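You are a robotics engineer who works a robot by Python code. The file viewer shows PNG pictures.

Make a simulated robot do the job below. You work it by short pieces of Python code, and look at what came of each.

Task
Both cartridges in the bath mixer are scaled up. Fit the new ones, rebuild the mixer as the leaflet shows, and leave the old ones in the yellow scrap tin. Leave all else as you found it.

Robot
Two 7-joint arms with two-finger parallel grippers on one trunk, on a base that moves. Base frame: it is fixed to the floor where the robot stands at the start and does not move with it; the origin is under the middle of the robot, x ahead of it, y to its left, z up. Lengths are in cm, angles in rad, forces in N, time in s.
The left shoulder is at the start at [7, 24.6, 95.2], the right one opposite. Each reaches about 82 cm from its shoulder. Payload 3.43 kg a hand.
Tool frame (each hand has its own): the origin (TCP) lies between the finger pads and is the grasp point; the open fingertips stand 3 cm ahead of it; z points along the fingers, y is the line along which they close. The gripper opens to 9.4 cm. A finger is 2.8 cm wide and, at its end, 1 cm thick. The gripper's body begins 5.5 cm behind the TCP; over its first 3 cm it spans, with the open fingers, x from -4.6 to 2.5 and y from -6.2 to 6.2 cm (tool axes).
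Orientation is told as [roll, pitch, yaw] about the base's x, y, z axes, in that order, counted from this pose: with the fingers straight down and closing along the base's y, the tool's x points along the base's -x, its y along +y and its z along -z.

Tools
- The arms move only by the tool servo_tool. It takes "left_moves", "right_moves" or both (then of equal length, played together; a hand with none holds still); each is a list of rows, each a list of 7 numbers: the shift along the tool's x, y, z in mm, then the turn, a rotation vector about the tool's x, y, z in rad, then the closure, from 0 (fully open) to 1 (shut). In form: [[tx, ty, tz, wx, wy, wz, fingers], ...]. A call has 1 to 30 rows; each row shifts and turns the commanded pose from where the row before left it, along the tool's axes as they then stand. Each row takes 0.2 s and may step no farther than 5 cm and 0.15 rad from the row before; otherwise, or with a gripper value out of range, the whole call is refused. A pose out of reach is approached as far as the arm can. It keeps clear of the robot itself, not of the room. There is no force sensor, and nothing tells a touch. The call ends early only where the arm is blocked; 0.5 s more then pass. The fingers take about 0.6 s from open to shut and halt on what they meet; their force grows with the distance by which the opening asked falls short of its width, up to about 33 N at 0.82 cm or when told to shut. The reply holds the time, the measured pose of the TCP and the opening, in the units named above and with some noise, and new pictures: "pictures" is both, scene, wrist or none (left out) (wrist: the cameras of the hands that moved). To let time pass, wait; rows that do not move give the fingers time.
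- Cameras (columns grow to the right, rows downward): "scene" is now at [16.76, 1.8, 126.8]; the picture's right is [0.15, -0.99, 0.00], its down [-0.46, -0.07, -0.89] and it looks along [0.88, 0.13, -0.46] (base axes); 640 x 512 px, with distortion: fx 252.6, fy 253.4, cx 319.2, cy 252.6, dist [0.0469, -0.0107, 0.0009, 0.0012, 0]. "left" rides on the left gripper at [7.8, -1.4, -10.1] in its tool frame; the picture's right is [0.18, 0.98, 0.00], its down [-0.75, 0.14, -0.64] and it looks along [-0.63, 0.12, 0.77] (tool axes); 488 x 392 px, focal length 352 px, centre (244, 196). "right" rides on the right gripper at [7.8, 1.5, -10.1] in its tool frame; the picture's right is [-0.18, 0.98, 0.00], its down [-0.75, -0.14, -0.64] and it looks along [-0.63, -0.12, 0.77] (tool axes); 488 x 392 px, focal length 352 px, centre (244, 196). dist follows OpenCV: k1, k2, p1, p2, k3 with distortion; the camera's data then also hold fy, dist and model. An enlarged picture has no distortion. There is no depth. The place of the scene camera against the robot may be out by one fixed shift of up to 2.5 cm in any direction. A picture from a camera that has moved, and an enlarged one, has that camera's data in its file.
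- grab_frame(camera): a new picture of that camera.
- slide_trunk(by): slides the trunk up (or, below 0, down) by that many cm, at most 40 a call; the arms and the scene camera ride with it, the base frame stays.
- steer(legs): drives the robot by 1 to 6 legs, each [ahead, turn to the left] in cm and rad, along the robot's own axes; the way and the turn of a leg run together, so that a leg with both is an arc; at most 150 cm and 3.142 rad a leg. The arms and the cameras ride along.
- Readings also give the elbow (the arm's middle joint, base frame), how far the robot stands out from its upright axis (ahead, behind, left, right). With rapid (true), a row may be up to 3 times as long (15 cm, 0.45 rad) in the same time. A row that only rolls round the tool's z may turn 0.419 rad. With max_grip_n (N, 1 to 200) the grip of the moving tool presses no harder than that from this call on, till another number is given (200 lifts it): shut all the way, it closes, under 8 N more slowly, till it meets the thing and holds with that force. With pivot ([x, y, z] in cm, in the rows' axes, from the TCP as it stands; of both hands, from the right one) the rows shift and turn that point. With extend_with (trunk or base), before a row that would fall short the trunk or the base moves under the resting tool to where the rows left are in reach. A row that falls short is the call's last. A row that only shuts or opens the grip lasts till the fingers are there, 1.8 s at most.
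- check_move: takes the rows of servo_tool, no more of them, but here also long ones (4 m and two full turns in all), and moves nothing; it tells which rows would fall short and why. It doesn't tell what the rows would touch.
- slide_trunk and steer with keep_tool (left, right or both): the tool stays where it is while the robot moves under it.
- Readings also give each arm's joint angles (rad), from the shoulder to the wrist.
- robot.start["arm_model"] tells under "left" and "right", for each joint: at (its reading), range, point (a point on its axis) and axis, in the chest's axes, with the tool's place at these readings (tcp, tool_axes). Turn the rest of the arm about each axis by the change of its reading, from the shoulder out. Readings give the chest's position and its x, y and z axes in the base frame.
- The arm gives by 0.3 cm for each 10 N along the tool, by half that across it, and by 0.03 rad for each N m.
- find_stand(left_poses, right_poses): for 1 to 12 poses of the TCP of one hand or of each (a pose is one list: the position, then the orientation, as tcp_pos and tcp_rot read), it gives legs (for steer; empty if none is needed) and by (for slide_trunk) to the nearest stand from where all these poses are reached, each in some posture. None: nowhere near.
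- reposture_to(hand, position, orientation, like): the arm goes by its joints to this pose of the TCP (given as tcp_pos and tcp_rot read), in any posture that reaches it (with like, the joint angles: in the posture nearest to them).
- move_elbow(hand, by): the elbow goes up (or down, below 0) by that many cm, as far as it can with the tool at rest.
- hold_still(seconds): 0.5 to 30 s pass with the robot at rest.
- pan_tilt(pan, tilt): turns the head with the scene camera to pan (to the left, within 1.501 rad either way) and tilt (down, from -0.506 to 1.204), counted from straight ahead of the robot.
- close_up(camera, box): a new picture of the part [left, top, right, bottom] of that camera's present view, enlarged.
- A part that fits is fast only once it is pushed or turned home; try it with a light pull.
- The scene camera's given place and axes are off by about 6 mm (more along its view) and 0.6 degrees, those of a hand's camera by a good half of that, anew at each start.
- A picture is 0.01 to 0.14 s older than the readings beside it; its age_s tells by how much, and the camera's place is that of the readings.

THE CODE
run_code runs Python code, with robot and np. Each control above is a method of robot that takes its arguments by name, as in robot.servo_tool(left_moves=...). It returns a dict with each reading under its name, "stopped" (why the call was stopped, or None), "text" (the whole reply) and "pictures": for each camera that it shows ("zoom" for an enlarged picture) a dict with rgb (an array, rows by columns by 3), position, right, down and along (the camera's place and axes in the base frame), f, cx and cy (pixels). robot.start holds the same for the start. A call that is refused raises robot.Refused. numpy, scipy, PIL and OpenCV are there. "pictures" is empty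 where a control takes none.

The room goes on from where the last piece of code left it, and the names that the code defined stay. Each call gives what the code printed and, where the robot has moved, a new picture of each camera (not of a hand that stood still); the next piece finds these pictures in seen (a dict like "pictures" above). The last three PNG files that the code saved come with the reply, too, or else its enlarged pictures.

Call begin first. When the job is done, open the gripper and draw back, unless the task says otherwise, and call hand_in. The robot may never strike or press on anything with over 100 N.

Request:
begin()

```text
The code runs in /workdir/runs/start0.
clock: 0.0
left_tcp_pos: [50.82, 29.15, 117.95]
left_tcp_rot: [-0.001, 0.0, 0.0]
left_gripper_width: 9.41
left_joint angles: [2.698, 0.082, 0.01, 0.684, 1.059, -2.698, 1.082]
left_elbow: [21.87, 26.97, 120.22]
right_tcp_pos: [47.54, -16.96, 117.09]
right_tcp_rot: [-0.002, 0.0, 0.0]
right_gripper_width: 9.4
right_joint angles: [2.857, 0.021, 0.311, 0.96, 0.848, -2.468, 1.216]
right_elbow: [17.68, -23.97, 122.41]
trunk travel left (down, up): [-53.2, 30.8]
robot x, y, heading: [0.01, -0.09, 0.001]
stands out: [56.8, 27.2, 35.3, 30.9]
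chest position: [0.02, 0.08, 95.19]
chest axes: [[1.0, 0.0, -0.0001], [0.0, 1.0, 0.0], [0.0001, 0.0, 1.0]]
head pan, tilt: [0.152, 0.478]
at 0 s; pictures: scene, right, left
```

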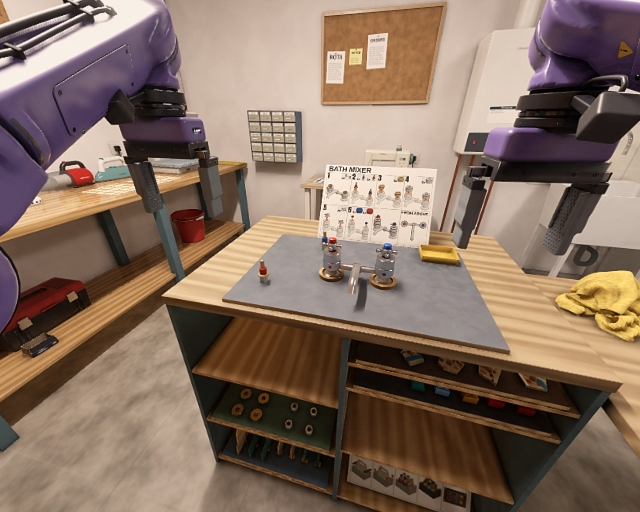

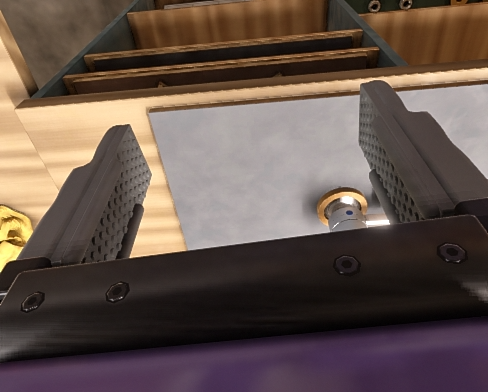

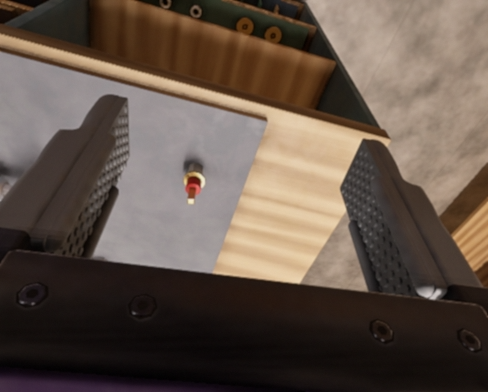

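```python
from PIL import Image
import json
print(robot.start.keys())
def save(p,name):
    Image.fromarray(np.asarray(p['rgb']).astype(np.uint8)).save(name)
r=robot.close_up(camera='scene',box=[315,160,440,250]); save(r['pictures']['zoom'],'z1.png')
print({k:v for k,v in r['pictures']['zoom'].items() if k!='rgb'}, r['pictures']['zoom']['rgb'].shape)
r=robot.close_up(camera='scene',box=[300,220,410,305]); save(r['pictures']['zoom'],'z2.png')
r=robot.close_up(camera='scene',box=[220,200,480,360]); save(r['pictures']['zoom'],'z3.png')
print(robot.start['arm_model'])
print({k:v for k,v in robot.start['pictures']['scene'].items() if k!='rgb'})
```

```text
dict_keys(['stopped', 'text', 'clock', 'left_tcp_pos', 'left_tcp_rot', 'left_gripper_width', 'left_joint angles', 'left_elbow', 'right_tcp_pos', 'right_tcp_rot', 'right_gripper_width', 'right_joint angles', 'right_elbow', 'trunk travel left (down, up)', 'robot x, y, heading', 'stands out', 'chest position', 'chest axes', 'head pan, tilt', 'pictures', 'arm_model'])
{'position': array([ 16.76,   1.8 , 126.8 ]), 'right': array([ 0.1507, -0.9886,  0.    ]), 'down': array([-0.4556, -0.0695, -0.8874]), 'along': array([ 0.8773,  0.1337, -0.4609]), 'f': 1307.7, 'cx': 21.8, 'cy': 500.3, 'age_s': 0.131} (512, 640, 3)
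{'left': {'at': [2.69845, 0.08273, 0.00977, 0.68365, 1.05941, -2.69776, 1.08263], 'range': [[-1.15192, 2.96706], [-0.40143, 2.56563], [-2.56563, 2.56563], [0.03491, 2.51327], [-2.86234, 2.86234], [-2.86234, 2.86234], [-3.00197, 3.00197]], 'point': [[6.99, 17.7, 0.01], [6.99, 24.62, 0.01], [10.7, 25.34, 7.83], [22.04, 26.98, 24.81], [30.41, 27.78, 32.06], [50.93, 29.09, 41.79], [50.93, 29.1, 36.29]], 'axis': [[0.0, -1.0, 0.0], [-0.9035, 0.0, 0.4287], [-0.4272, -0.0825, -0.9004], [-0.0265, 0.9965, -0.0787], [-0.9021, -0.0578, -0.4277], [-0.7653, -0.4061, 0.4994], [-0.0008, -0.0004, 1.0]], 'slides': [False, False, False, False, False, False, False], 'tcp': [50.95, 29.1, 22.79], 'tool_axes': [[-1.0, 0.0002, -0.0007], [0.0002, 1.0, 0.0004], [0.0008, 0.0004, -1.0]]}, 'right': {'at': [2.85745, 0.02147, 0.31119, 0.96063, 0.84788, -2.46824, 1.21632], 'range': [[-1.15192, 2.96706], [-0.40143, 2.56563], [-2.56563, 2.56563], [0.03491, 2.51327], [-2.86234, 2.86234], [-2.86234, 2.86234], [-3.00197, 3.00197]], 'point': [[6.99, -17.71, 0.01], [6.99, -24.63, 0.01], [9.42, -24.82, 8.34], [17.81, -24.34, 27.02], [26.69, -22.36, 33.4], [47.41, -16.94, 41.05], [47.41, -16.94, 35.55]], 'axis': [[0.0, -1.0, 0.0], [0.9599, 0.0, -0.2802], [0.2802, -0.0214, 0.9597], [-0.2882, 0.9518, 0.1054], [0.911, 0.2386, 0.3365], [0.8124, -0.3006, -0.4997], [0.0005, -0.0001, -1.0]], 'slides': [False, False, False, False, False, False, False], 'tcp': [47.42, -16.94, 22.05], 'tool_axes': [[-1.0, 0.0, -0.0005], [0.0, 1.0, -0.0001], [0.0005, -0.0001, -1.0]]}}
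{'position': array([ 16.76,   1.8 , 126.8 ]), 'right': array([ 0.1507, -0.9886,  0.    ]), 'down': array([-0.4556, -0.0695, -0.8874]), 'along': array([ 0.8773,  0.1337, -0.4609]), 'f': 252.6, 'cx': 319.2, 'cy': 252.6, 'fy': 253.4, 'dist': array([ 0.0469, -0.0107,  0.0009,  0.0012,  0.    ]), 'model': 'radial', 'age_s': 0.131}
at 0 s; pictures: z1.png, z2.png, z3.png
```

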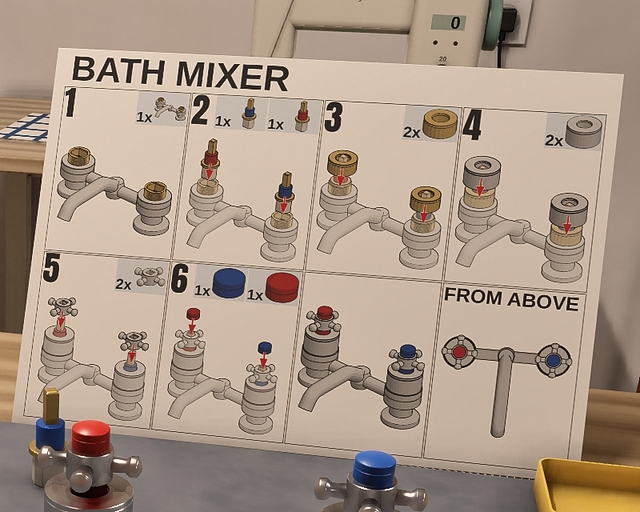

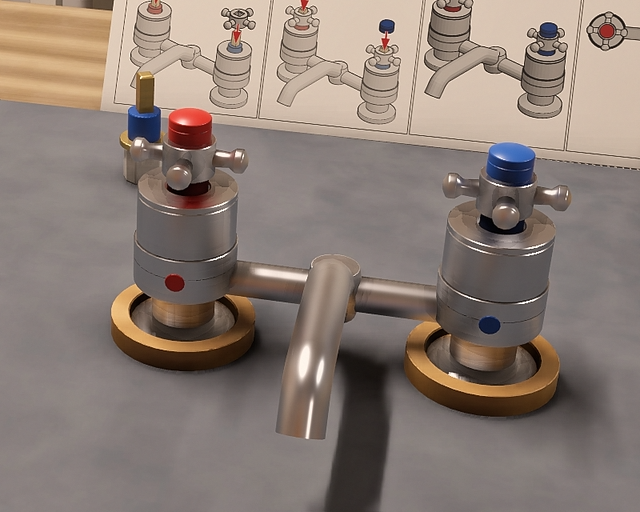

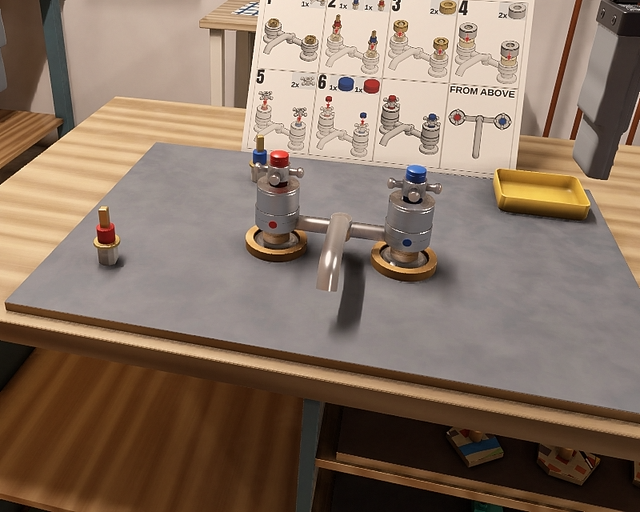

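```python
def zoom(cam,box,name):
    r=robot.close_up(camera=cam,box=box); p=r['pictures']['zoom']; save(p,name); return p
zoom('scene',[322,172,382,215],'z1.png')
zoom('scene',[376,174,438,220],'z2.png')
zoom('scene',[318,204,378,248],'z3.png')
```

```text
at 0 s; pictures: z1.png, z2.png, z3.png
```

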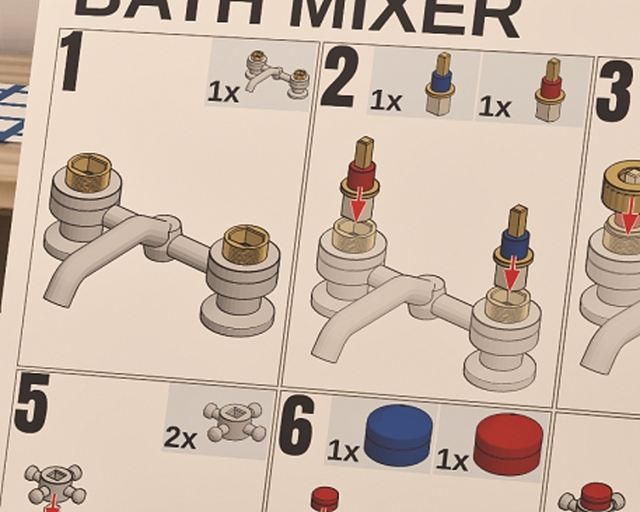

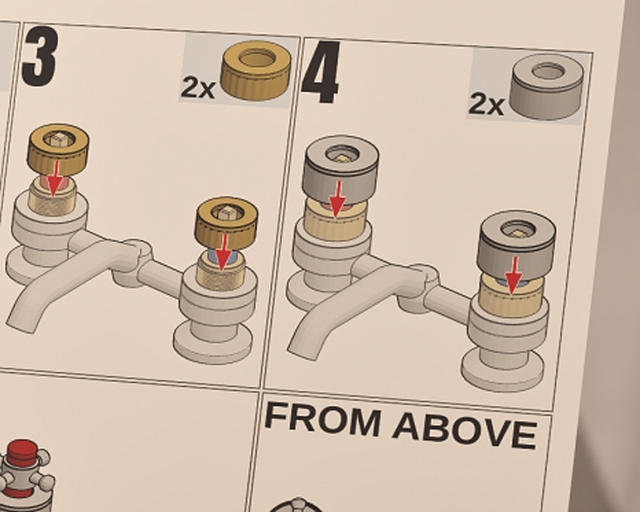

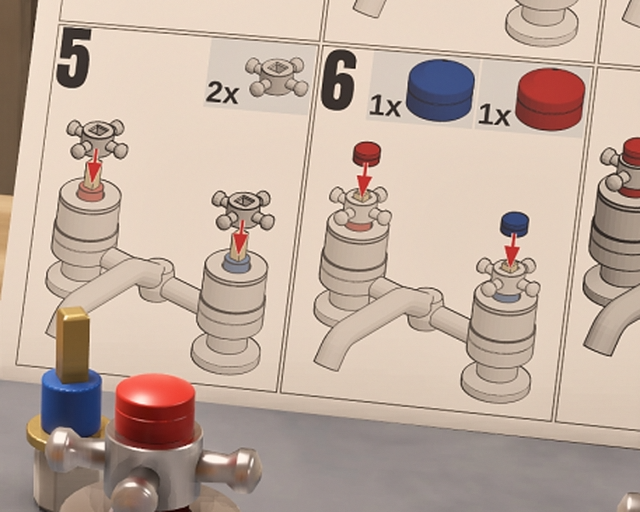

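```python
zoom('scene',[370,206,434,252],'z1.png')
zoom('scene',[240,252,290,292],'z2.png')
zoom('scene',[305,228,360,284],'z3.png')
```

```text
at 0 s; pictures: z1.png, z2.png, z3.png
```

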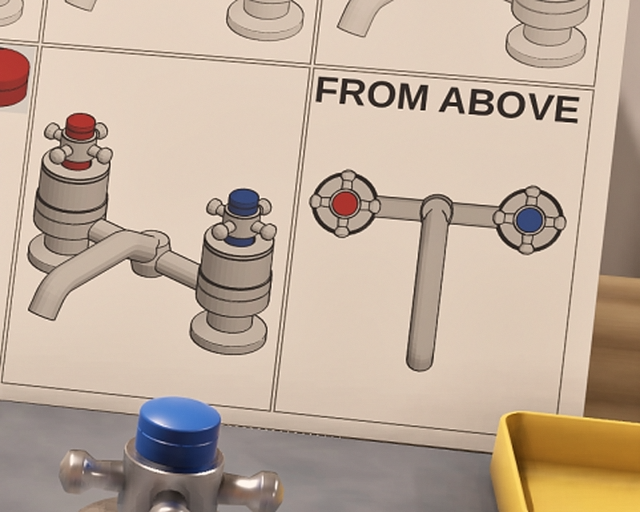

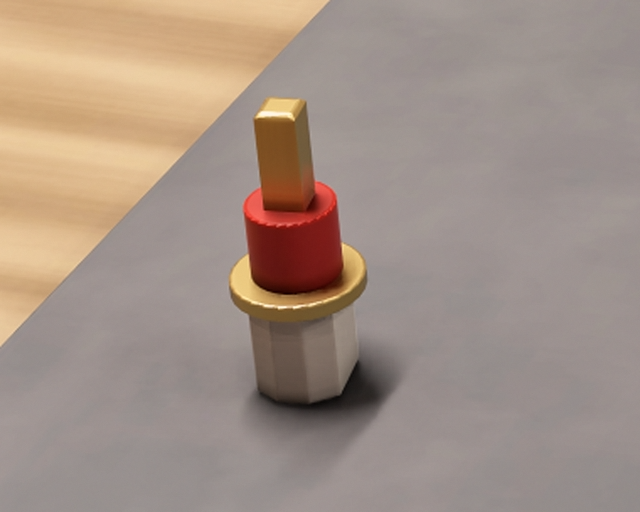

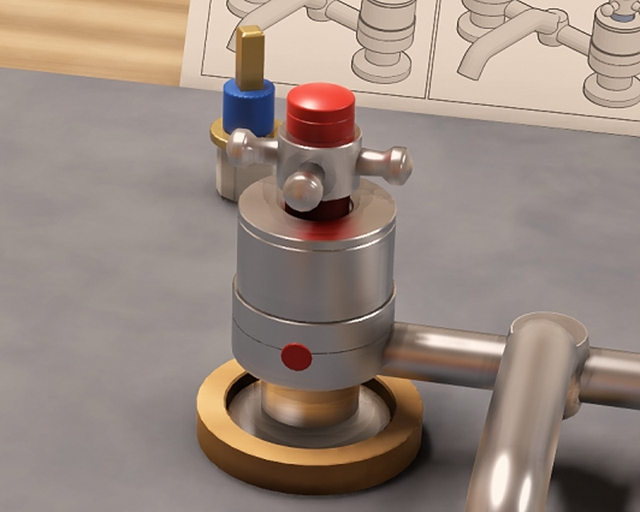

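```python
import cv2
from scipy.spatial.transform import Rotation as Rot
R0=np.diag([-1.,1,-1])
def rpy2R(r): return Rot.from_euler('xyz',r).as_matrix()@R0
def R2rpy(R): return Rot.from_matrix(R@R0.T).as_euler('xyz')
def ray(p,u,v):
    if 'dist' in p and p.get('dist') is not None and np.any(np.asarray(p['dist'])!=0):
        K=np.array([[p['f'],0,p['cx']],[0,p.get('fy',p['f']),p['cy']],[0,0,1.]])
        x,y=cv2.undistortPoints(np.array([[[u,v]]],float),K,np.asarray(p['dist'],float))[0,0]
    else:
        x=(u-p['cx'])/p['f']; y=(v-p['cy'])/p.get('fy',p['f'])
    d=np.asarray(p['along'])+x*np.asarray(p['right'])+y*np.asarray(p['down'])
    return np.asarray(p['position'],float), d/np.linalg.norm(d)
def proj(p,X):
    d=np.asarray(X,float)-p['position']
    x=d@p['right']/(d@p['along']); y=d@p['down']/(d@p['along'])
    if 'dist' in p and p.get('dist') is not None:
        k1,k2,p1,p2,k3=p['dist']; r2=x*x+y*y; k=1+k1*r2+k2*r2*r2+k3*r2**3
        x,y=x*k+2*p1*x*y+p2*(r2+2*x*x), y*k+p1*(r2+2*y*y)+2*p2*x*y
    return np.array([p['cx']+p['f']*x,p['cy']+p.get('fy',p['f'])*y])
def tri(*obs):
    A=np.zeros((3,3));b=np.zeros(3);rs=[]
    for p,u,v in obs:
        o,d=ray(p,u,v);M=np.eye(3)-np.outer(d,d);A+=M;b+=M@o;rs.append((o,M))
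    X=np.linalg.solve(A,b)
    return X,[round(float(np.linalg.norm(M@(X-o))),2) for o,M in rs]
def onz(p,u,v,z):
    o,d=ray(p,u,v); return o+d*(z-o[2])/d[2]
np.set_printoptions(precision=3,suppress=True)
P=robot.start['pictures']
print(tri((P['scene'],263.3,274),(P['left'],194,179)))
print(tri((P['scene'],384,274),(P['right'],349,212)))
print('mat corner',tri((P['scene'],222,299),(P['left'],267,118)))
print('mat corner',tri((P['scene'],510,351),(P['right'],148,109)))
print('table corner',tri((P['scene'],162,295),(P['left'],389,138)))
for k in ['left','right']: print({a:b for a,b in P[k].items() if a!='rgb'})
import time
```

```text
(array([73.832, 26.37 , 88.812]), [0.05, 0.05])
(array([76.167, -6.83 , 90.315]), [0.27, 0.27])
mat corner (array([64.285, 34.452, 86.367]), [0.41, 0.41])
mat corner (array([ 57.535, -30.15 ,  86.67 ]), [0.9, 0.9])
table corner (array([64.545, 51.63 , 85.681]), [0.57, 0.57])
{'position': array([ 43.17,  27.85, 128.07]), 'right': array([-0.183,  0.983, -0.001]), 'down': array([0.753, 0.141, 0.643]), 'along': array([ 0.632,  0.117, -0.766]), 'f': 352.1, 'cx': 244.0, 'cy': 196.0, 'age_s': 0.134}
{'position': array([ 39.73, -15.44, 127.32]), 'right': array([ 0.185,  0.983, -0.001]), 'down': array([ 0.753, -0.141,  0.642]), 'along': array([ 0.631, -0.119, -0.766]), 'f': 352.1, 'cx': 244.0, 'cy': 196.0, 'age_s': 0.106}
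at 0 s; pictures: none, as the robot has not moved
```

```python
S=P['scene']
for n,(u,v) in dict(redring=(331,275),bluering=(383.5,283),redcart=(264.5,282),bluecart=(325,243),tinFL=(420,261),tinFR=(460,265),tinBR=(457,255),tinBL=(419,251),matFL=(222,299),matFR=(510,351),matBL=(283,234),leafL=(319,239),leafR=(425,248),tabFL=(162,295),tabFR=(622,385)).items():
    print(n,onz(S,u,v,86.4))
print(robot.find_stand(left_poses=[[78,9,105,0,0,0],[74,26,92,0,0,0],[93,13,92,0,0,0],[88,-28,95,0,0,0]],right_poses=[[77,-7,105,0,0,0],[88,-28,95,0,0,0],[93,13,92,0,0,0]]))
```

```text
redring [79.995  7.9   86.4  ]
bluering [78.133 -7.112 86.4  ]
redcart [73.539 26.122 86.4  ]
bluecart [101.669  12.545  86.4  ]
tinFL [ 92.786 -19.615  86.4  ]
tinFR [ 92.045 -31.29   86.4  ]
tinBR [ 98.961 -32.527  86.4  ]
tinBL [100.118 -20.672  86.4  ]
matFL [64.624 34.201 86.4  ]
matFR [ 58.228 -29.556  86.4  ]
matBL [107.519  30.422  86.4  ]
leafL [104.9    15.312  86.4  ]
leafR [102.876 -23.207  86.4  ]
tabFL [64.039 50.295 86.4  ]
tabFR [ 53.659 -44.25   86.4  ]
{'stopped': None, 'text': 'legs: None\nby: None', 'legs': None, 'by': None, 'pictures': {}}
at 0 s; pictures: scene
```

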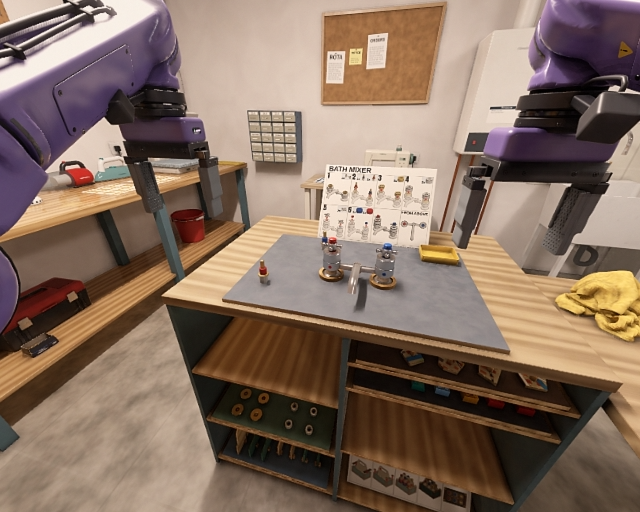

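```python
r=robot.pan_tilt(pan=0,tilt=1.2); print(r['text'])
```

```text
clock: 1.5
left_tcp_pos: [50.82, 29.15, 117.94]
left_tcp_rot: [-0.001, 0.0, 0.0]
left_gripper_width: 9.41
left_joint angles: [2.698, 0.082, 0.01, 0.684, 1.059, -2.698, 1.082]
left_elbow: [21.87, 26.97, 120.22]
right_tcp_pos: [47.54, -16.96, 117.08]
right_tcp_rot: [-0.002, 0.0, 0.0]
right_gripper_width: 9.4
right_joint angles: [2.857, 0.021, 0.311, 0.96, 0.848, -2.468, 1.216]
right_elbow: [17.68, -23.97, 122.41]
trunk travel left (down, up): [-53.2, 30.8]
robot x, y, heading: [0.01, -0.09, 0.001]
stands out: [56.8, 27.2, 35.3, 30.9]
chest position: [0.02, 0.08, 95.19]
chest axes: [[1.0, 0.0, -0.0001], [0.0, 1.0, 0.0], [0.0001, 0.0, 1.0]]
head pan, tilt: [-0.002, 1.199]
at 1 s; pictures: scene
```

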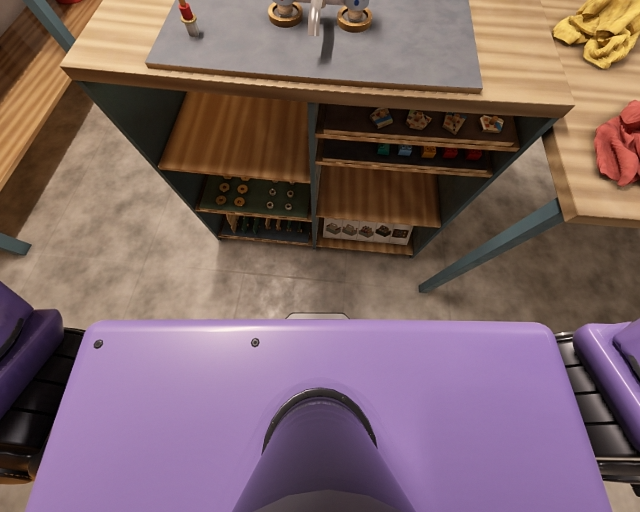

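```python
S=seen['scene']
print('base front',onz(S,318,313,10),onz(S,318,313,30),onz(S,318,313,60))
print('side leg',onz(S,422,291,0))
print('side corner',onz(S,563,216,75),onz(S,563,216,85))
print('bench feet',onz(S,219,240,0),onz(S,415,256,0))
print('bench top',onz(S,60,67,85.6),onz(S,574,106,85.6))
print('left leg',onz(S,28,250,0))
```

```text
base front [27.05   0.498 10.   ] [24.261  0.407 30.   ] [20.078  0.271 60.   ]
side leg [ 38.834 -48.981   0.   ]
side corner [ 36.803 -47.409  75.   ] [ 31.208 -36.827  85.   ]
bench feet [65.502 51.645  0.   ] [ 56.575 -48.202   0.   ]
bench top [63.384 49.834 85.6  ] [ 52.965 -45.309  85.6  ]
left leg [ 60.172 143.409   0.   ]
at 1 s; pictures: none, as the robot has not moved
```

```python
r=robot.slide_trunk(by=15)
r=robot.steer(legs=[[0,0.22],[27,0],[0,-0.329]]); print(r['text'])
r=robot.pan_tilt(pan=0,tilt=0.9)
```

```text
clock: 8.4
left_tcp_pos: [80.17, 30.19, 132.98]
left_tcp_rot: [-0.001, 0.001, -0.094]
left_gripper_width: 9.41
left_joint angles: [2.697, 0.08, 0.007, 0.681, 1.066, -2.704, 1.087]
left_elbow: [51.35, 31.08, 134.78]
right_tcp_pos: [72.25, -15.29, 132.18]
right_tcp_rot: [-0.001, 0.001, -0.097]
right_gripper_width: 9.4
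right_joint angles: [2.857, 0.023, 0.314, 0.96, 0.846, -2.471, 1.22]
right_elbow: [42.21, -20.09, 137.14]
trunk travel left (down, up): [-68.2, 15.8]
robot x, y, heading: [26.97, 6.09, -0.097]
stands out: [56.8, 27.2, 35.3, 30.9]
chest position: [26.64, 6.24, 110.13]
chest axes: [[0.9954, -0.0963, -0.0001], [0.0963, 0.9954, -0.0005], [0.0002, 0.0005, 1.0]]
head pan, tilt: [-0.002, 1.199]
at 10 s; pictures: scene, right, left
```

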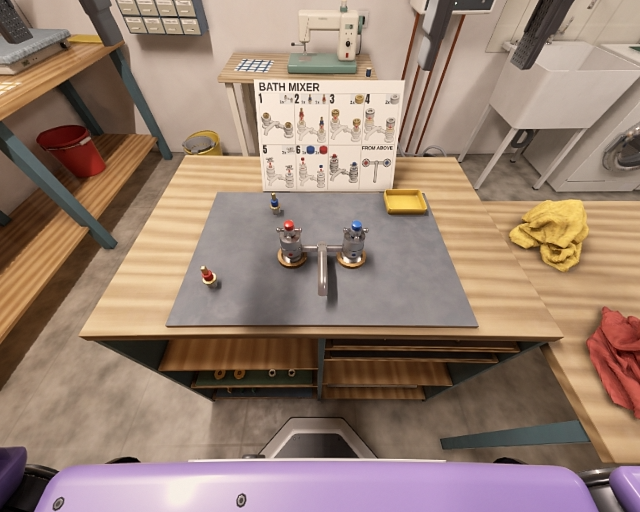

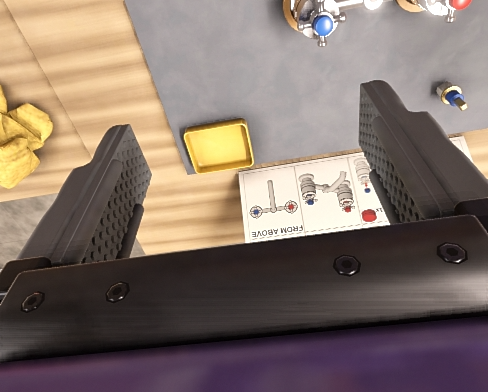

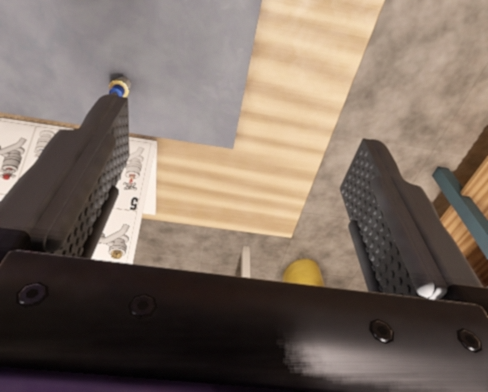

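```python
last={}
cmd={}
grip={'left':0.0,'right':0.0}
def upd(r):
    for k,v in r.items():
        if k not in('pictures',): last[k]=v
    return r
def meas(h): return np.array(last[h+'_tcp_pos'],float), rpy2R(last[h+'_tcp_rot'])
def sync(h=None):
    for hh in ([h] if h else ['left','right']): cmd[hh]=meas(hh)
def Rd(yaw=0,pitch=0,roll=0): return rpy2R([roll,pitch,yaw])
def mkrows(p0,Ra,p1,Rb,g,step=3.0,astep=0.12,nmin=1):
    rv=Rot.from_matrix(Ra.T@Rb).as_rotvec()
    n=int(max(nmin,np.ceil(np.linalg.norm(p1-p0)/step-1e-9),np.ceil(np.linalg.norm(rv)/astep-1e-9)))
    rows=[];R=Ra.copy();dR=Rot.from_rotvec(rv/n).as_matrix()
    for i in range(n):
        t=R.T@(p1-p0)/n*10
        rows.append([*map(float,t),*map(float,rv/n),float(g)]);R=R@dR
    return rows
def applyrows(p,R,rows):
    p=p.copy();R=R.copy()
    for w in rows:
        p=p+R@np.array(w[:3])/10;R=R@Rot.from_rotvec(w[3:6]).as_matrix()
    return p,R
def play(h,rows,**kw):
    r=None
    for i in range(0,len(rows),30):
        ch=rows[i:i+30]
        r=upd(robot.servo_tool(**{h+'_moves':ch},**kw))
        cmd[h]=applyrows(*cmd[h],ch); grip[h]=ch[-1][6]
        if r['stopped']:
            print('STOPPED',r['stopped']); sync(h); break
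    return r
def err(h):
    p,R=meas(h);pc,Rc=cmd[h]
    return p-pc, Rot.from_matrix(R@Rc.T).as_rotvec()
def st(h):
    e=err(h)
    print(h,'pos',np.array(last[h+'_tcp_pos']),'rot',np.array(last[h+'_tcp_rot']),'w',last[h+'_gripper_width'],'err',e[0].round(2),e[1].round(3),'q',np.array(last[h+'_joint angles']).round(2))
def go(h,p=None,R=None,g=None,step=3.0,astep=0.12,nmin=1,quiet=False,**kw):
    p0,Ra=cmd[h]
    p=p0 if p is None else np.array(p,float); R=Ra if R is None else R
    g=grip[h] if g is None else g
    r=play(h,mkrows(p0,Ra,p,R,g,step,astep,nmin),**kw)
    if not quiet: st(h)
    return r
def rel(h,d,**kw): return go(h,cmd[h][0]+np.array(d,float),**kw)
def chk(h,p,R):
    p0,Ra=cmd[h]
    rows=mkrows(p0,Ra,np.array(p,float),R,grip[h],step=5,astep=0.15)
    return robot.check_move(**{h+'_moves':rows})['text']
upd(robot.hold_still(seconds=0.5)); sync()
S=seen['scene']
for n,(u,v) in dict(redring=(292,259),bluering=(351.5,259),redcart=(213,285),bluecart=(276,212),tinFL=(386,214),tinFR=(426,214),matFL=(166,326),matFR=(479,327),leafL=(263,191),leafR=(393,190)).items():
    print(n,onz(S,u,v,86.4))
print(chk('right',[68,-5,112],Rd(-0.1)))
print(chk('left',[62,28,118],Rd(-0.1)))
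```

```text
redring [79.619  7.794 86.4  ]
bluering [78.159 -7.074 86.4  ]
redcart [73.926 26.169 86.4  ]
bluecart [97.261 11.91  86.4  ]
tinFL [ 93.247 -19.864  86.4  ]
tinFR [ 92.061 -31.218  86.4  ]
matFL [65.004 34.052 86.4  ]
matFR [ 58.573 -29.814  86.4  ]
leafL [107.324  16.043  86.4  ]
leafR [103.722 -24.853  86.4  ]
every row is in reach
every row is in reach
at 10 s; pictures: scene
```

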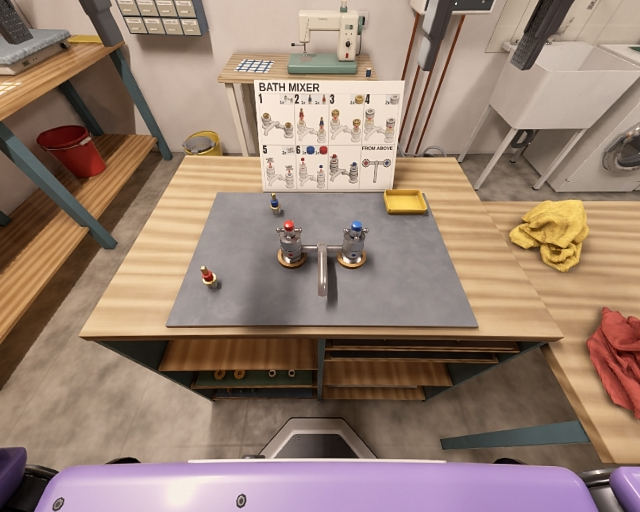

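```python
go('right',[70,-5,112],Rd(-0.1))
go('left',[70,24,112],Rd(-0.1))
```

```text
right pos [ 69.79  -4.95 112.1 ] rot [-0.003  0.001 -0.097] w 9.4 err [-0.21  0.05  0.1 ] [-0.003  0.001  0.003] q [ 2.82  0.18  0.68  1.69  0.11 -1.57  1.18]
left pos [ 70.18  24.04 112.03] rot [ 0.003 -0.003 -0.105] w 9.41 err [0.18 0.04 0.03] [ 0.003 -0.003 -0.005] q [ 2.73  0.84  0.84  1.94 -0.23 -1.93  1.44]
at 15 s; pictures: scene, right, left
```

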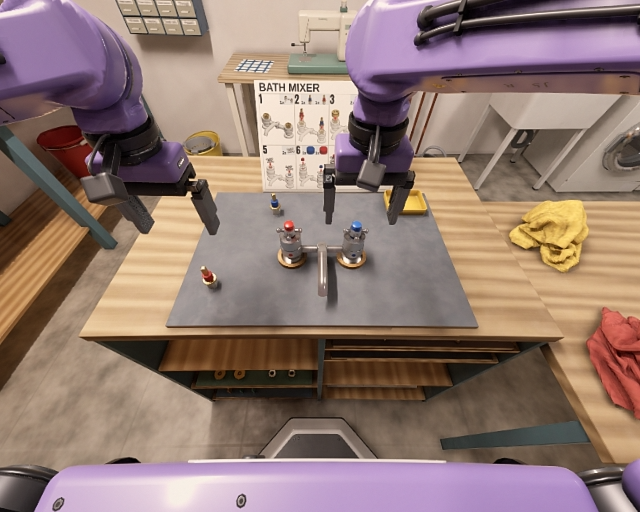

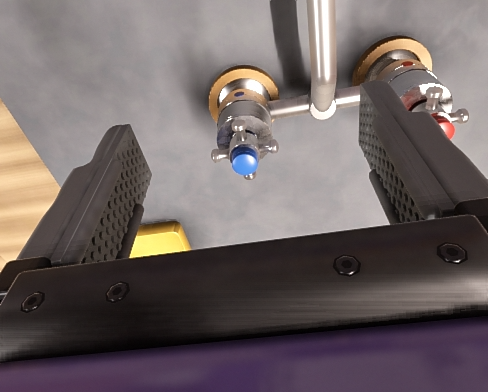

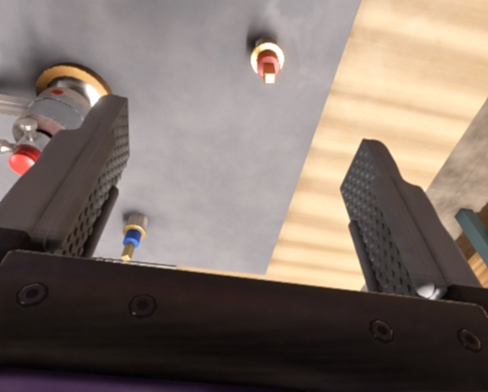

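```python
def zs(cam,X,half,name,flip=None):
    p=robot.grab_frame(camera=cam)['pictures'][cam]
    u,v=proj(p,X); H,W=p['rgb'].shape[:2]
    hw=half; hh=half*H/W
    u=np.clip(u,hw,W-hw); v=np.clip(v,hh,H-hh)
    z=robot.close_up(camera=cam,box=[float(u-hw),float(v-hh),float(u+hw),float(v+hh)])['pictures']['zoom']
    if name: save(z,name)
    return z
a=zoom('right',[164,58,324,188],'z1.png'); print(a['rgb'].shape,a['f'])
b=zoom('left',[227,26,307,91],'z2.png')
c=zoom('scene',[268,210,378,298],'z3.png')
```

```text
(392, 488, 3) 1061.8
at 15 s; pictures: z1.png, z2.png, z3.png
```

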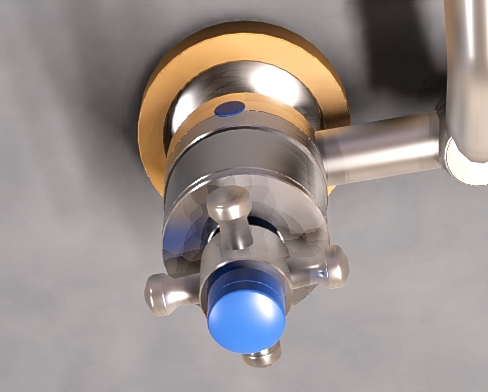

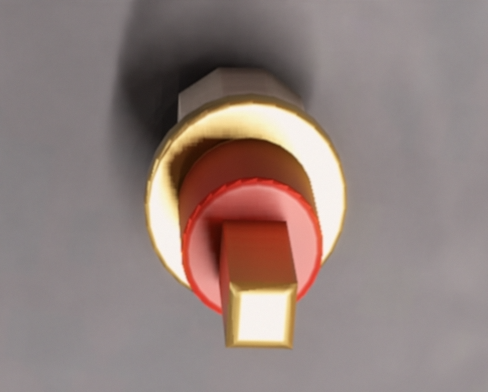

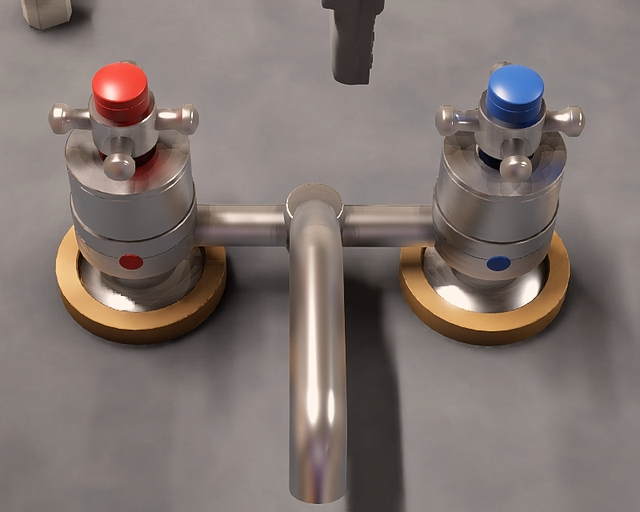

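```python
print('blue cap',tri((a,247,320),(c,516,82)))
print('blue dot',tri((a,230,108),(c,498,263)))
print('blue knob front',tri((a,229,203),(c,516,168)))
print('blue knob R',tri((a,161,295),(c,574,121)))
print('blue knob L',tri((a,334,267),(c,446,121)))
d=zs('scene',[74,26,90],22,'z1.png')
e=zs('scene',[97.3,12,90],22,'z2.png')
```

```text
blue cap (array([77.734, -7.05 , 99.165]), [0.25, 0.25])
blue dot (array([74.947, -6.701, 92.11 ]), [0.31, 0.31])
blue knob front (array([75.246, -6.807, 97.322]), [0.26, 0.26])
blue knob R (array([77.546, -9.481, 97.136]), [0.27, 0.27])
blue knob L (array([78.377, -4.735, 96.643]), [0.2, 0.2])
at 15 s; pictures: z1.png, z2.png
```

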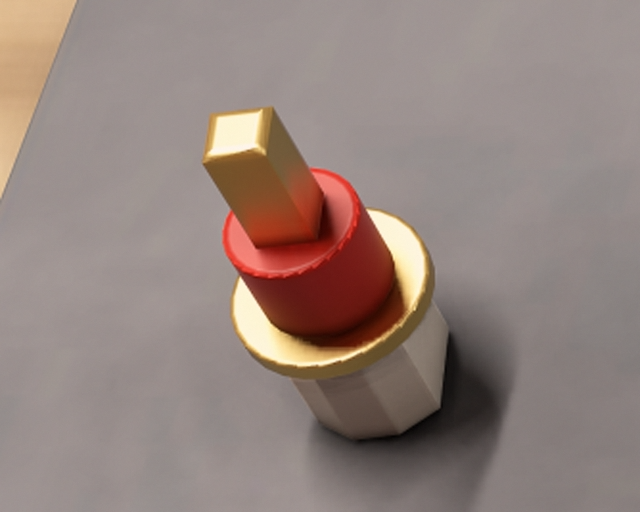

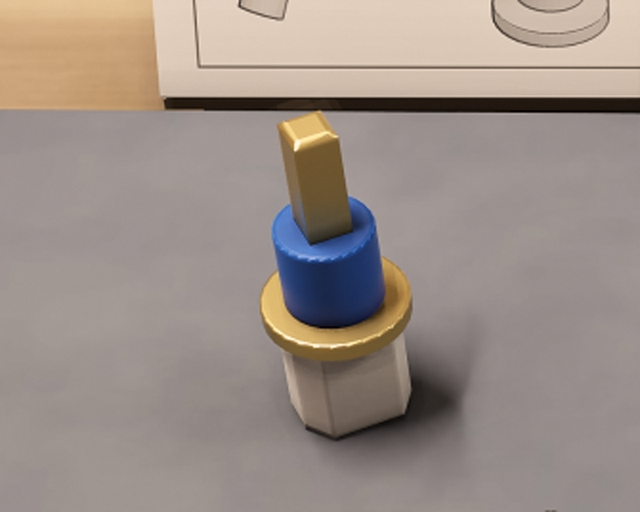

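```python
def mosaic(cam,n=2):
    H,W=(512,640) if cam=='scene' else (392,488)
    tiles=[]
    for j in range(n):
        for i in range(n):
            z=robot.close_up(camera=cam,box=[W*i/n,H*j/n,W*(i+1)/n,H*(j+1)/n])['pictures']['zoom']
            tiles.append(z)
    return tiles
t0=time.time()
cal={'right':[],'left':[]}
poses=[([70,-5,112],(-0.1,0,0)),([77,-3,110],(-0.1,0,0)),([77,-3,110],(0.6,0,0)),([77,-3,110],(1.4,0,0)),([77,-3,110],(2.2,0,0)),([77,-3,114],(2.9,0,0)),([77,-3,114],(1.0,0,0)),([77,-3,110],(-0.8,0,0)),([77,-3,110],(-1.5,0,0)),([72,-3,110],(-0.1,-0.35,0)),([78,-3,112],(-0.1,0.25,0)),([74,-8,111],(-0.1,0,0.3)),([74,0,111],(-0.1,0,-0.25))]
for p,(y,pi,ro) in poses:
    go('right',p,Rd(y,pi,ro))
    upd(robot.hold_still(seconds=0.5))
    cal['right'].append((mosaic('right'),meas('right')))
print(time.time()-t0)
T=cal['right'][1][0]
for z in T: print({k:v for k,v in z.items() if k!='rgb'})
im=np.vstack([np.hstack([T[0]['rgb'],T[1]['rgb']]),np.hstack([T[2]['rgb'],T[3]['rgb']])]); Image.fromarray(im).save('z1.png')
```

```text
right pos [ 69.84  -4.96 112.12] rot [-0.001  0.001 -0.097] w 9.4 err [-0.16  0.04  0.12] [-0.001  0.001  0.003] q [ 2.82  0.18  0.68  1.69  0.11 -1.57  1.18]
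right pos [ 76.77  -2.98 110.21] rot [-0.001  0.003 -0.097] w 9.4 err [-0.23  0.02  0.21] [-0.001  0.003  0.003] q [ 2.59  0.04  0.68  1.38  0.11 -1.62  1.15]
right pos [ 77.02  -2.93 110.12] rot [-0.001 -0.003  0.604] w 9.4 err [0.02 0.07 0.12] [ 0.001 -0.003  0.004] q [ 2.49  0.15  0.84  1.38 -0.06 -1.69  0.6 ]
right pos [ 76.98  -2.96 110.08] rot [-0.001 -0.001  1.401] w 9.4 err [-0.02  0.04  0.08] [ 0.001 -0.001  0.001] q [ 2.36  0.24  1.04  1.38 -0.2  -1.8  -0.04]
right pos [ 76.96  -3.11 109.97] rot [0.003 0.003 2.199] w 9.4 err [-0.04 -0.11 -0.03] [-0.004  0.001 -0.001] q [ 2.22  0.3   1.23  1.38 -0.31 -1.94 -0.69]
right pos [ 76.98  -3.01 114.26] rot [-0.002 -0.001  2.902] w 9.4 err [-0.02 -0.01  0.26] [0.002 0.    0.002] q [ 2.15  0.3   1.44  1.28 -0.28 -2.2  -1.22]
right pos [ 76.88  -3.12 114.1 ] rot [-0.001  0.001  1.   ] w 9.4 err [-0.12 -0.12  0.1 ] [-0.001 -0.     0.   ] q [ 2.49  0.16  0.91  1.29 -0.01 -1.85  0.27]
right pos [ 77.05  -2.95 110.13] rot [ 0.002  0.001 -0.801] w 9.4 err [0.05 0.05 0.13] [ 0.002 -0.001 -0.001] q [ 2.69 -0.11  0.48  1.37  0.35 -1.57  1.67]
right pos [ 76.9   -3.04 109.95] rot [ 0.001  0.    -1.499] w 9.4 err [-0.1  -0.04 -0.05] [ 0.    -0.001  0.001] q [ 2.72 -0.17  0.41  1.38  0.43 -1.56  2.31]
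right pos [ 71.94  -3.03 110.01] rot [ 0.001 -0.352 -0.097] w 9.4 err [-0.06 -0.03  0.01] [ 0.001 -0.002  0.003] q [ 2.76  0.28  0.85  1.87 -0.47 -1.25  1.43]
right pos [ 77.9   -3.01 112.  ] rot [ 0.     0.251 -0.1  ] w 9.4 err [-0.1  -0.01  0.  ] [ 0.     0.001 -0.   ] q [ 2.34  0.04  0.84  1.03  0.32 -2.15  1.42]
right pos [ 73.75  -8.08 111.05] rot [ 0.302 -0.002 -0.097] w 9.4 err [-0.25 -0.08  0.05] [ 0.002 -0.002  0.003] q [ 2.55  0.54  0.87  1.67 -0.13 -1.48  1.17]
right pos [ 73.84   0.08 111.05] rot [-0.247  0.003 -0.099] w 9.4 err [-0.16  0.08  0.05] [0.003 0.003 0.001] q [ 2.56 -0.05  0.83  1.32  0.06 -1.91  1.47]
41.61024594306946
{'position': array([ 69.29,  -0.87, 120.27]), 'right': array([ 0.279,  0.96 , -0.001]), 'down': array([ 0.735, -0.213,  0.644]), 'along': array([ 0.618, -0.18 , -0.765]), 'f': 704.2, 'cx': 488.0, 'cy': 392.0, 'age_s': 0.118}
{'position': array([ 69.29,  -0.87, 120.27]), 'right': array([ 0.279,  0.96 , -0.001]), 'down': array([ 0.735, -0.213,  0.644]), 'along': array([ 0.618, -0.18 , -0.765]), 'f': 704.2, 'cx': 0.0, 'cy': 392.0, 'age_s': 0.118}
{'position': array([ 69.29,  -0.87, 120.27]), 'right': array([ 0.279,  0.96 , -0.001]), 'down': array([ 0.735, -0.213,  0.644]), 'along': array([ 0.618, -0.18 , -0.765]), 'f': 704.2, 'cx': 488.0, 'cy': 0.0, 'age_s': 0.118}
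{'position': array([ 69.29,  -0.87, 120.27]), 'right': array([ 0.279,  0.96 , -0.001]), 'down': array([ 0.735, -0.213,  0.644]), 'along': array([ 0.618, -0.18 , -0.765]), 'f': 704.2, 'cx': 0.0, 'cy': 0.0, 'age_s': 0.118}
at 47 s; pictures: scene, right, z1.png
```

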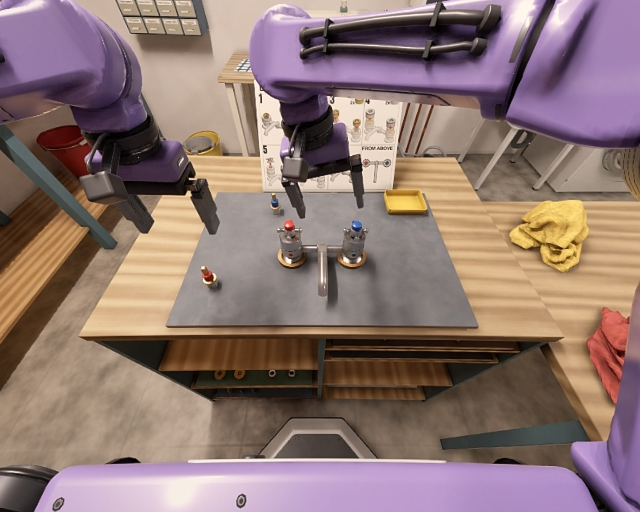

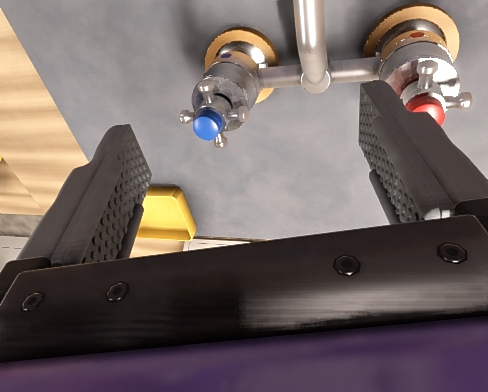

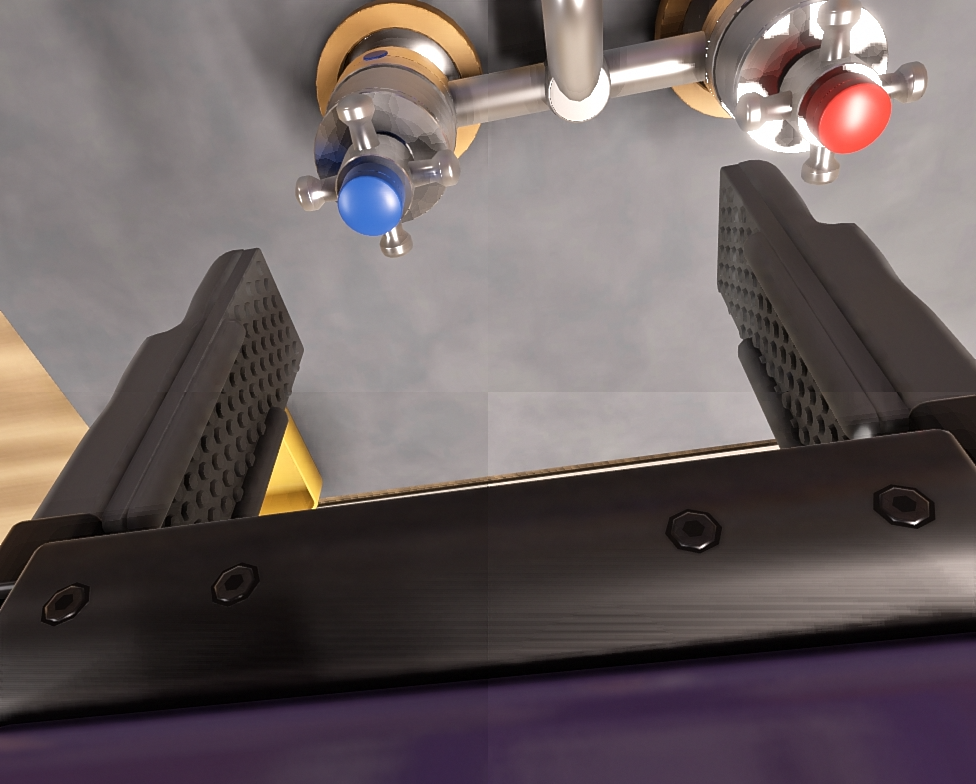

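```python
def stitch(T):
    n=int(round(np.sqrt(len(T))))
    p=dict(T[0]); p['rgb']=np.vstack([np.hstack([T[j*n+i]['rgb'] for i in range(n)]) for j in range(n)])
    return p
CV={'right':[stitch(T) for T,m in cal['right']]}
ims=[cv2.resize(p['rgb'][:520],(488,260),interpolation=cv2.INTER_AREA) for p in CV['right']]
while len(ims)%3: ims.append(np.zeros_like(ims[0]))
Image.fromarray(np.vstack([np.hstack(ims[i:i+3]) for i in range(0,len(ims),3)])).save('z1.png')
for p,(T,m) in zip(CV['right'],cal['right']):
    Rc=np.array([p['right'],p['down'],p['along']]).T
    print((m[1].T@(p['position']-m[0])).round(3), Rot.from_matrix(m[1].T@Rc).as_rotvec().round(4))
```

```text
[  7.81    1.361 -10.114] [-0.507 -0.61   1.675]
[  7.658   1.356 -10.044] [-0.508 -0.612  1.676]
[  7.729   1.378 -10.161] [-0.506 -0.609  1.676]
[  7.76    1.525 -10.111] [-0.503 -0.611  1.676]
[  7.707   1.363 -10.116] [-0.505 -0.611  1.677]
[  7.635   1.311 -10.01 ] [-0.505 -0.612  1.674]
[  7.671   1.492 -10.081] [-0.503 -0.61   1.678]
[  7.82    1.37  -10.057] [-0.507 -0.61   1.675]
[  8.072   1.363 -10.071] [-0.506 -0.607  1.675]
[  7.815   1.435 -10.158] [-0.505 -0.607  1.676]
[ 7.766  1.395 -9.955] [-0.507 -0.609  1.677]
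[  7.719   1.437 -10.084] [-0.505 -0.609  1.676]
[  7.661   1.475 -10.158] [-0.506 -0.611  1.675]
at 47 s; pictures: z1.png
```

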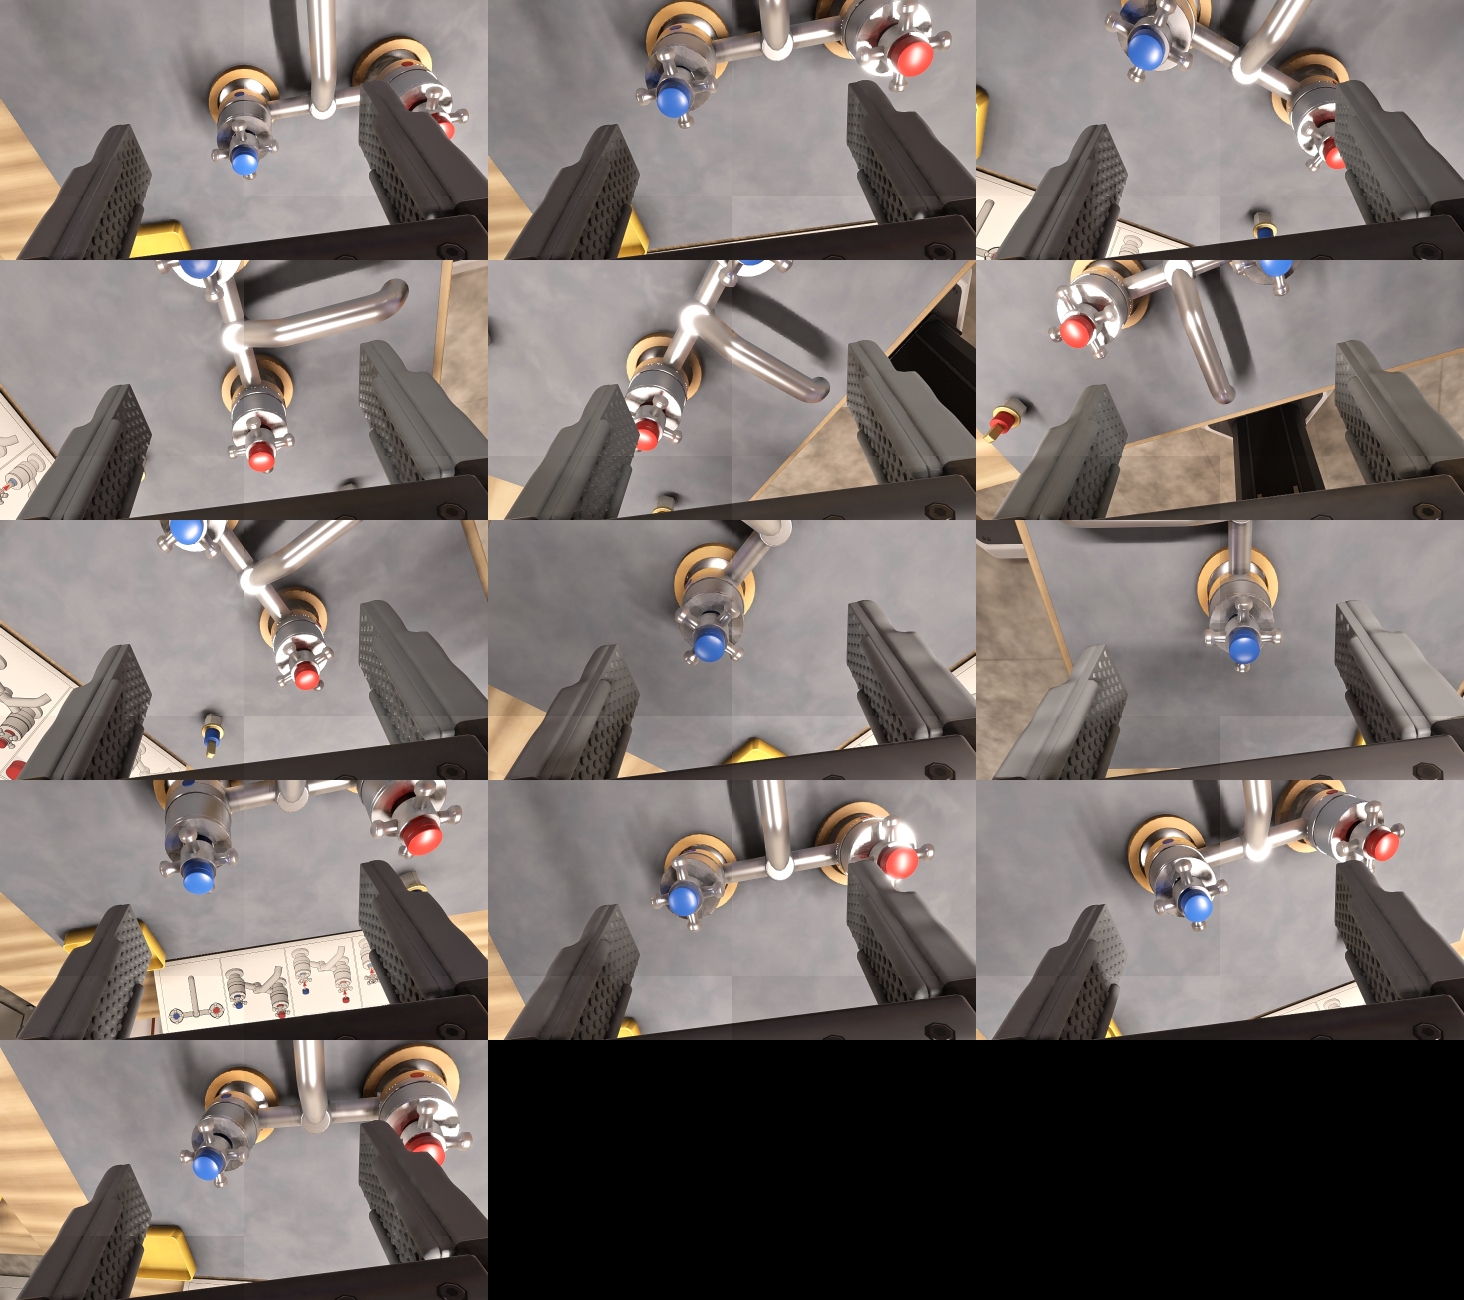

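```python
def camR(p):
    R=np.array([p['right'],p['down'],p['along']],float).T
    U,_,Vt=np.linalg.svd(R); return U@Vt
for p,(T,m),(pp,(y,pi,ro)) in zip(CV['right'],cal['right'],poses):
    Rc=camR(p); Rcmd=Rd(y,pi,ro)
    print((Rcmd.T@(p['position']-np.array(pp))).round(2), Rot.from_matrix(Rcmd.T@Rc).as_rotvec().round(4), (m[0]-pp).round(2))
for i in range(8):
    r=upd(robot.hold_still(seconds=1.0)); g=robot.grab_frame(camera='right')
    print(r['right_tcp_pos'],r['right_tcp_rot'],g['pictures']['right']['position'],g['pictures']['right']['along'].tolist(),r['chest position'],r['robot x, y, heading'])
print(g['text'])
```

```text
[  7.98   1.36 -10.25] [-0.507 -0.609  1.672] [-0.17  0.03  0.13]
[  7.88   1.35 -10.27] [-0.507 -0.611  1.673] [-0.23  0.03  0.22]
[  7.67   1.43 -10.23] [-0.506 -0.61   1.673] [0.03 0.08 0.08]
[  7.72   1.54 -10.2 ] [-0.503 -0.609  1.677] [-0.02  0.03  0.08]
[  7.75   1.46 -10.12] [-0.503 -0.609  1.68 ] [-0.03 -0.11 -0.02]
[  7.62   1.33 -10.24] [-0.505 -0.612  1.674] [-0.02 -0.01  0.23]
[  7.84   1.51 -10.16] [-0.503 -0.609  1.673] [-0.12 -0.11  0.08]
[  7.76   1.41 -10.22] [-0.508 -0.608  1.676] [0.08 0.   0.16]
[  8.01   1.37 -10.14] [-0.506 -0.608  1.674] [ 0.01 -0.06  0.07]
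[  7.89   1.37 -10.16] [-0.508 -0.609  1.675] [-0.05 -0.05  0.01]
[ 7.87  1.38 -9.93] [-0.508 -0.611  1.675] [-0.09 -0.01  0.01]
[  7.98   1.28 -10.19] [-0.508 -0.606  1.673] [-0.26 -0.11  0.07]
[  7.81   1.46 -10.25] [-0.508 -0.605  1.676] [-0.17  0.08  0.05]
[73.84, 0.06, 111.05] [-0.245, 0.003, -0.099] [ 66.63   4.69 120.57] [0.5972, -0.3617, -0.7159] [26.72, 6.02, 110.25] [26.97, 6.09, -0.097]
[73.84, 0.05, 111.05] [-0.245, 0.003, -0.099] [ 66.63   4.69 120.57] [0.5972, -0.3618, -0.7159] [26.72, 6.02, 110.25] [26.97, 6.09, -0.097]
[73.84, 0.05, 111.05] [-0.245, 0.003, -0.099] [ 66.63   4.68 120.57] [0.5972, -0.3617, -0.7159] [26.72, 6.02, 110.25] [26.97, 6.09, -0.097]
[73.84, 0.05, 111.05] [-0.245, 0.003, -0.099] [ 66.63   4.68 120.57] [0.5972, -0.3617, -0.7159] [26.72, 6.01, 110.25] [26.97, 6.09, -0.097]
[73.84, 0.05, 111.05] [-0.245, 0.003, -0.099] [ 66.63   4.68 120.57] [0.5972, -0.3618, -0.7159] [26.72, 6.02, 110.25] [26.97, 6.09, -0.097]
[73.84, 0.05, 111.05] [-0.245, 0.003, -0.099] [ 66.63   4.68 120.57] [0.5972, -0.3617, -0.7159] [26.72, 6.01, 110.25] [26.97, 6.09, -0.097]
[73.84, 0.05, 111.05] [-0.245, 0.003, -0.099] [ 66.63   4.68 120.57] [0.5972, -0.3618, -0.7159] [26.72, 6.02, 110.25] [26.97, 6.09, -0.097]
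[73.84, 0.05, 111.05] [-0.245, 0.003, -0.099] [ 66.63   4.68 120.57] [0.5972, -0.3617, -0.7159] [26.72, 6.01, 110.25] [26.97, 6.09, -0.097]
taken
at 55 s; pictures: scene
```

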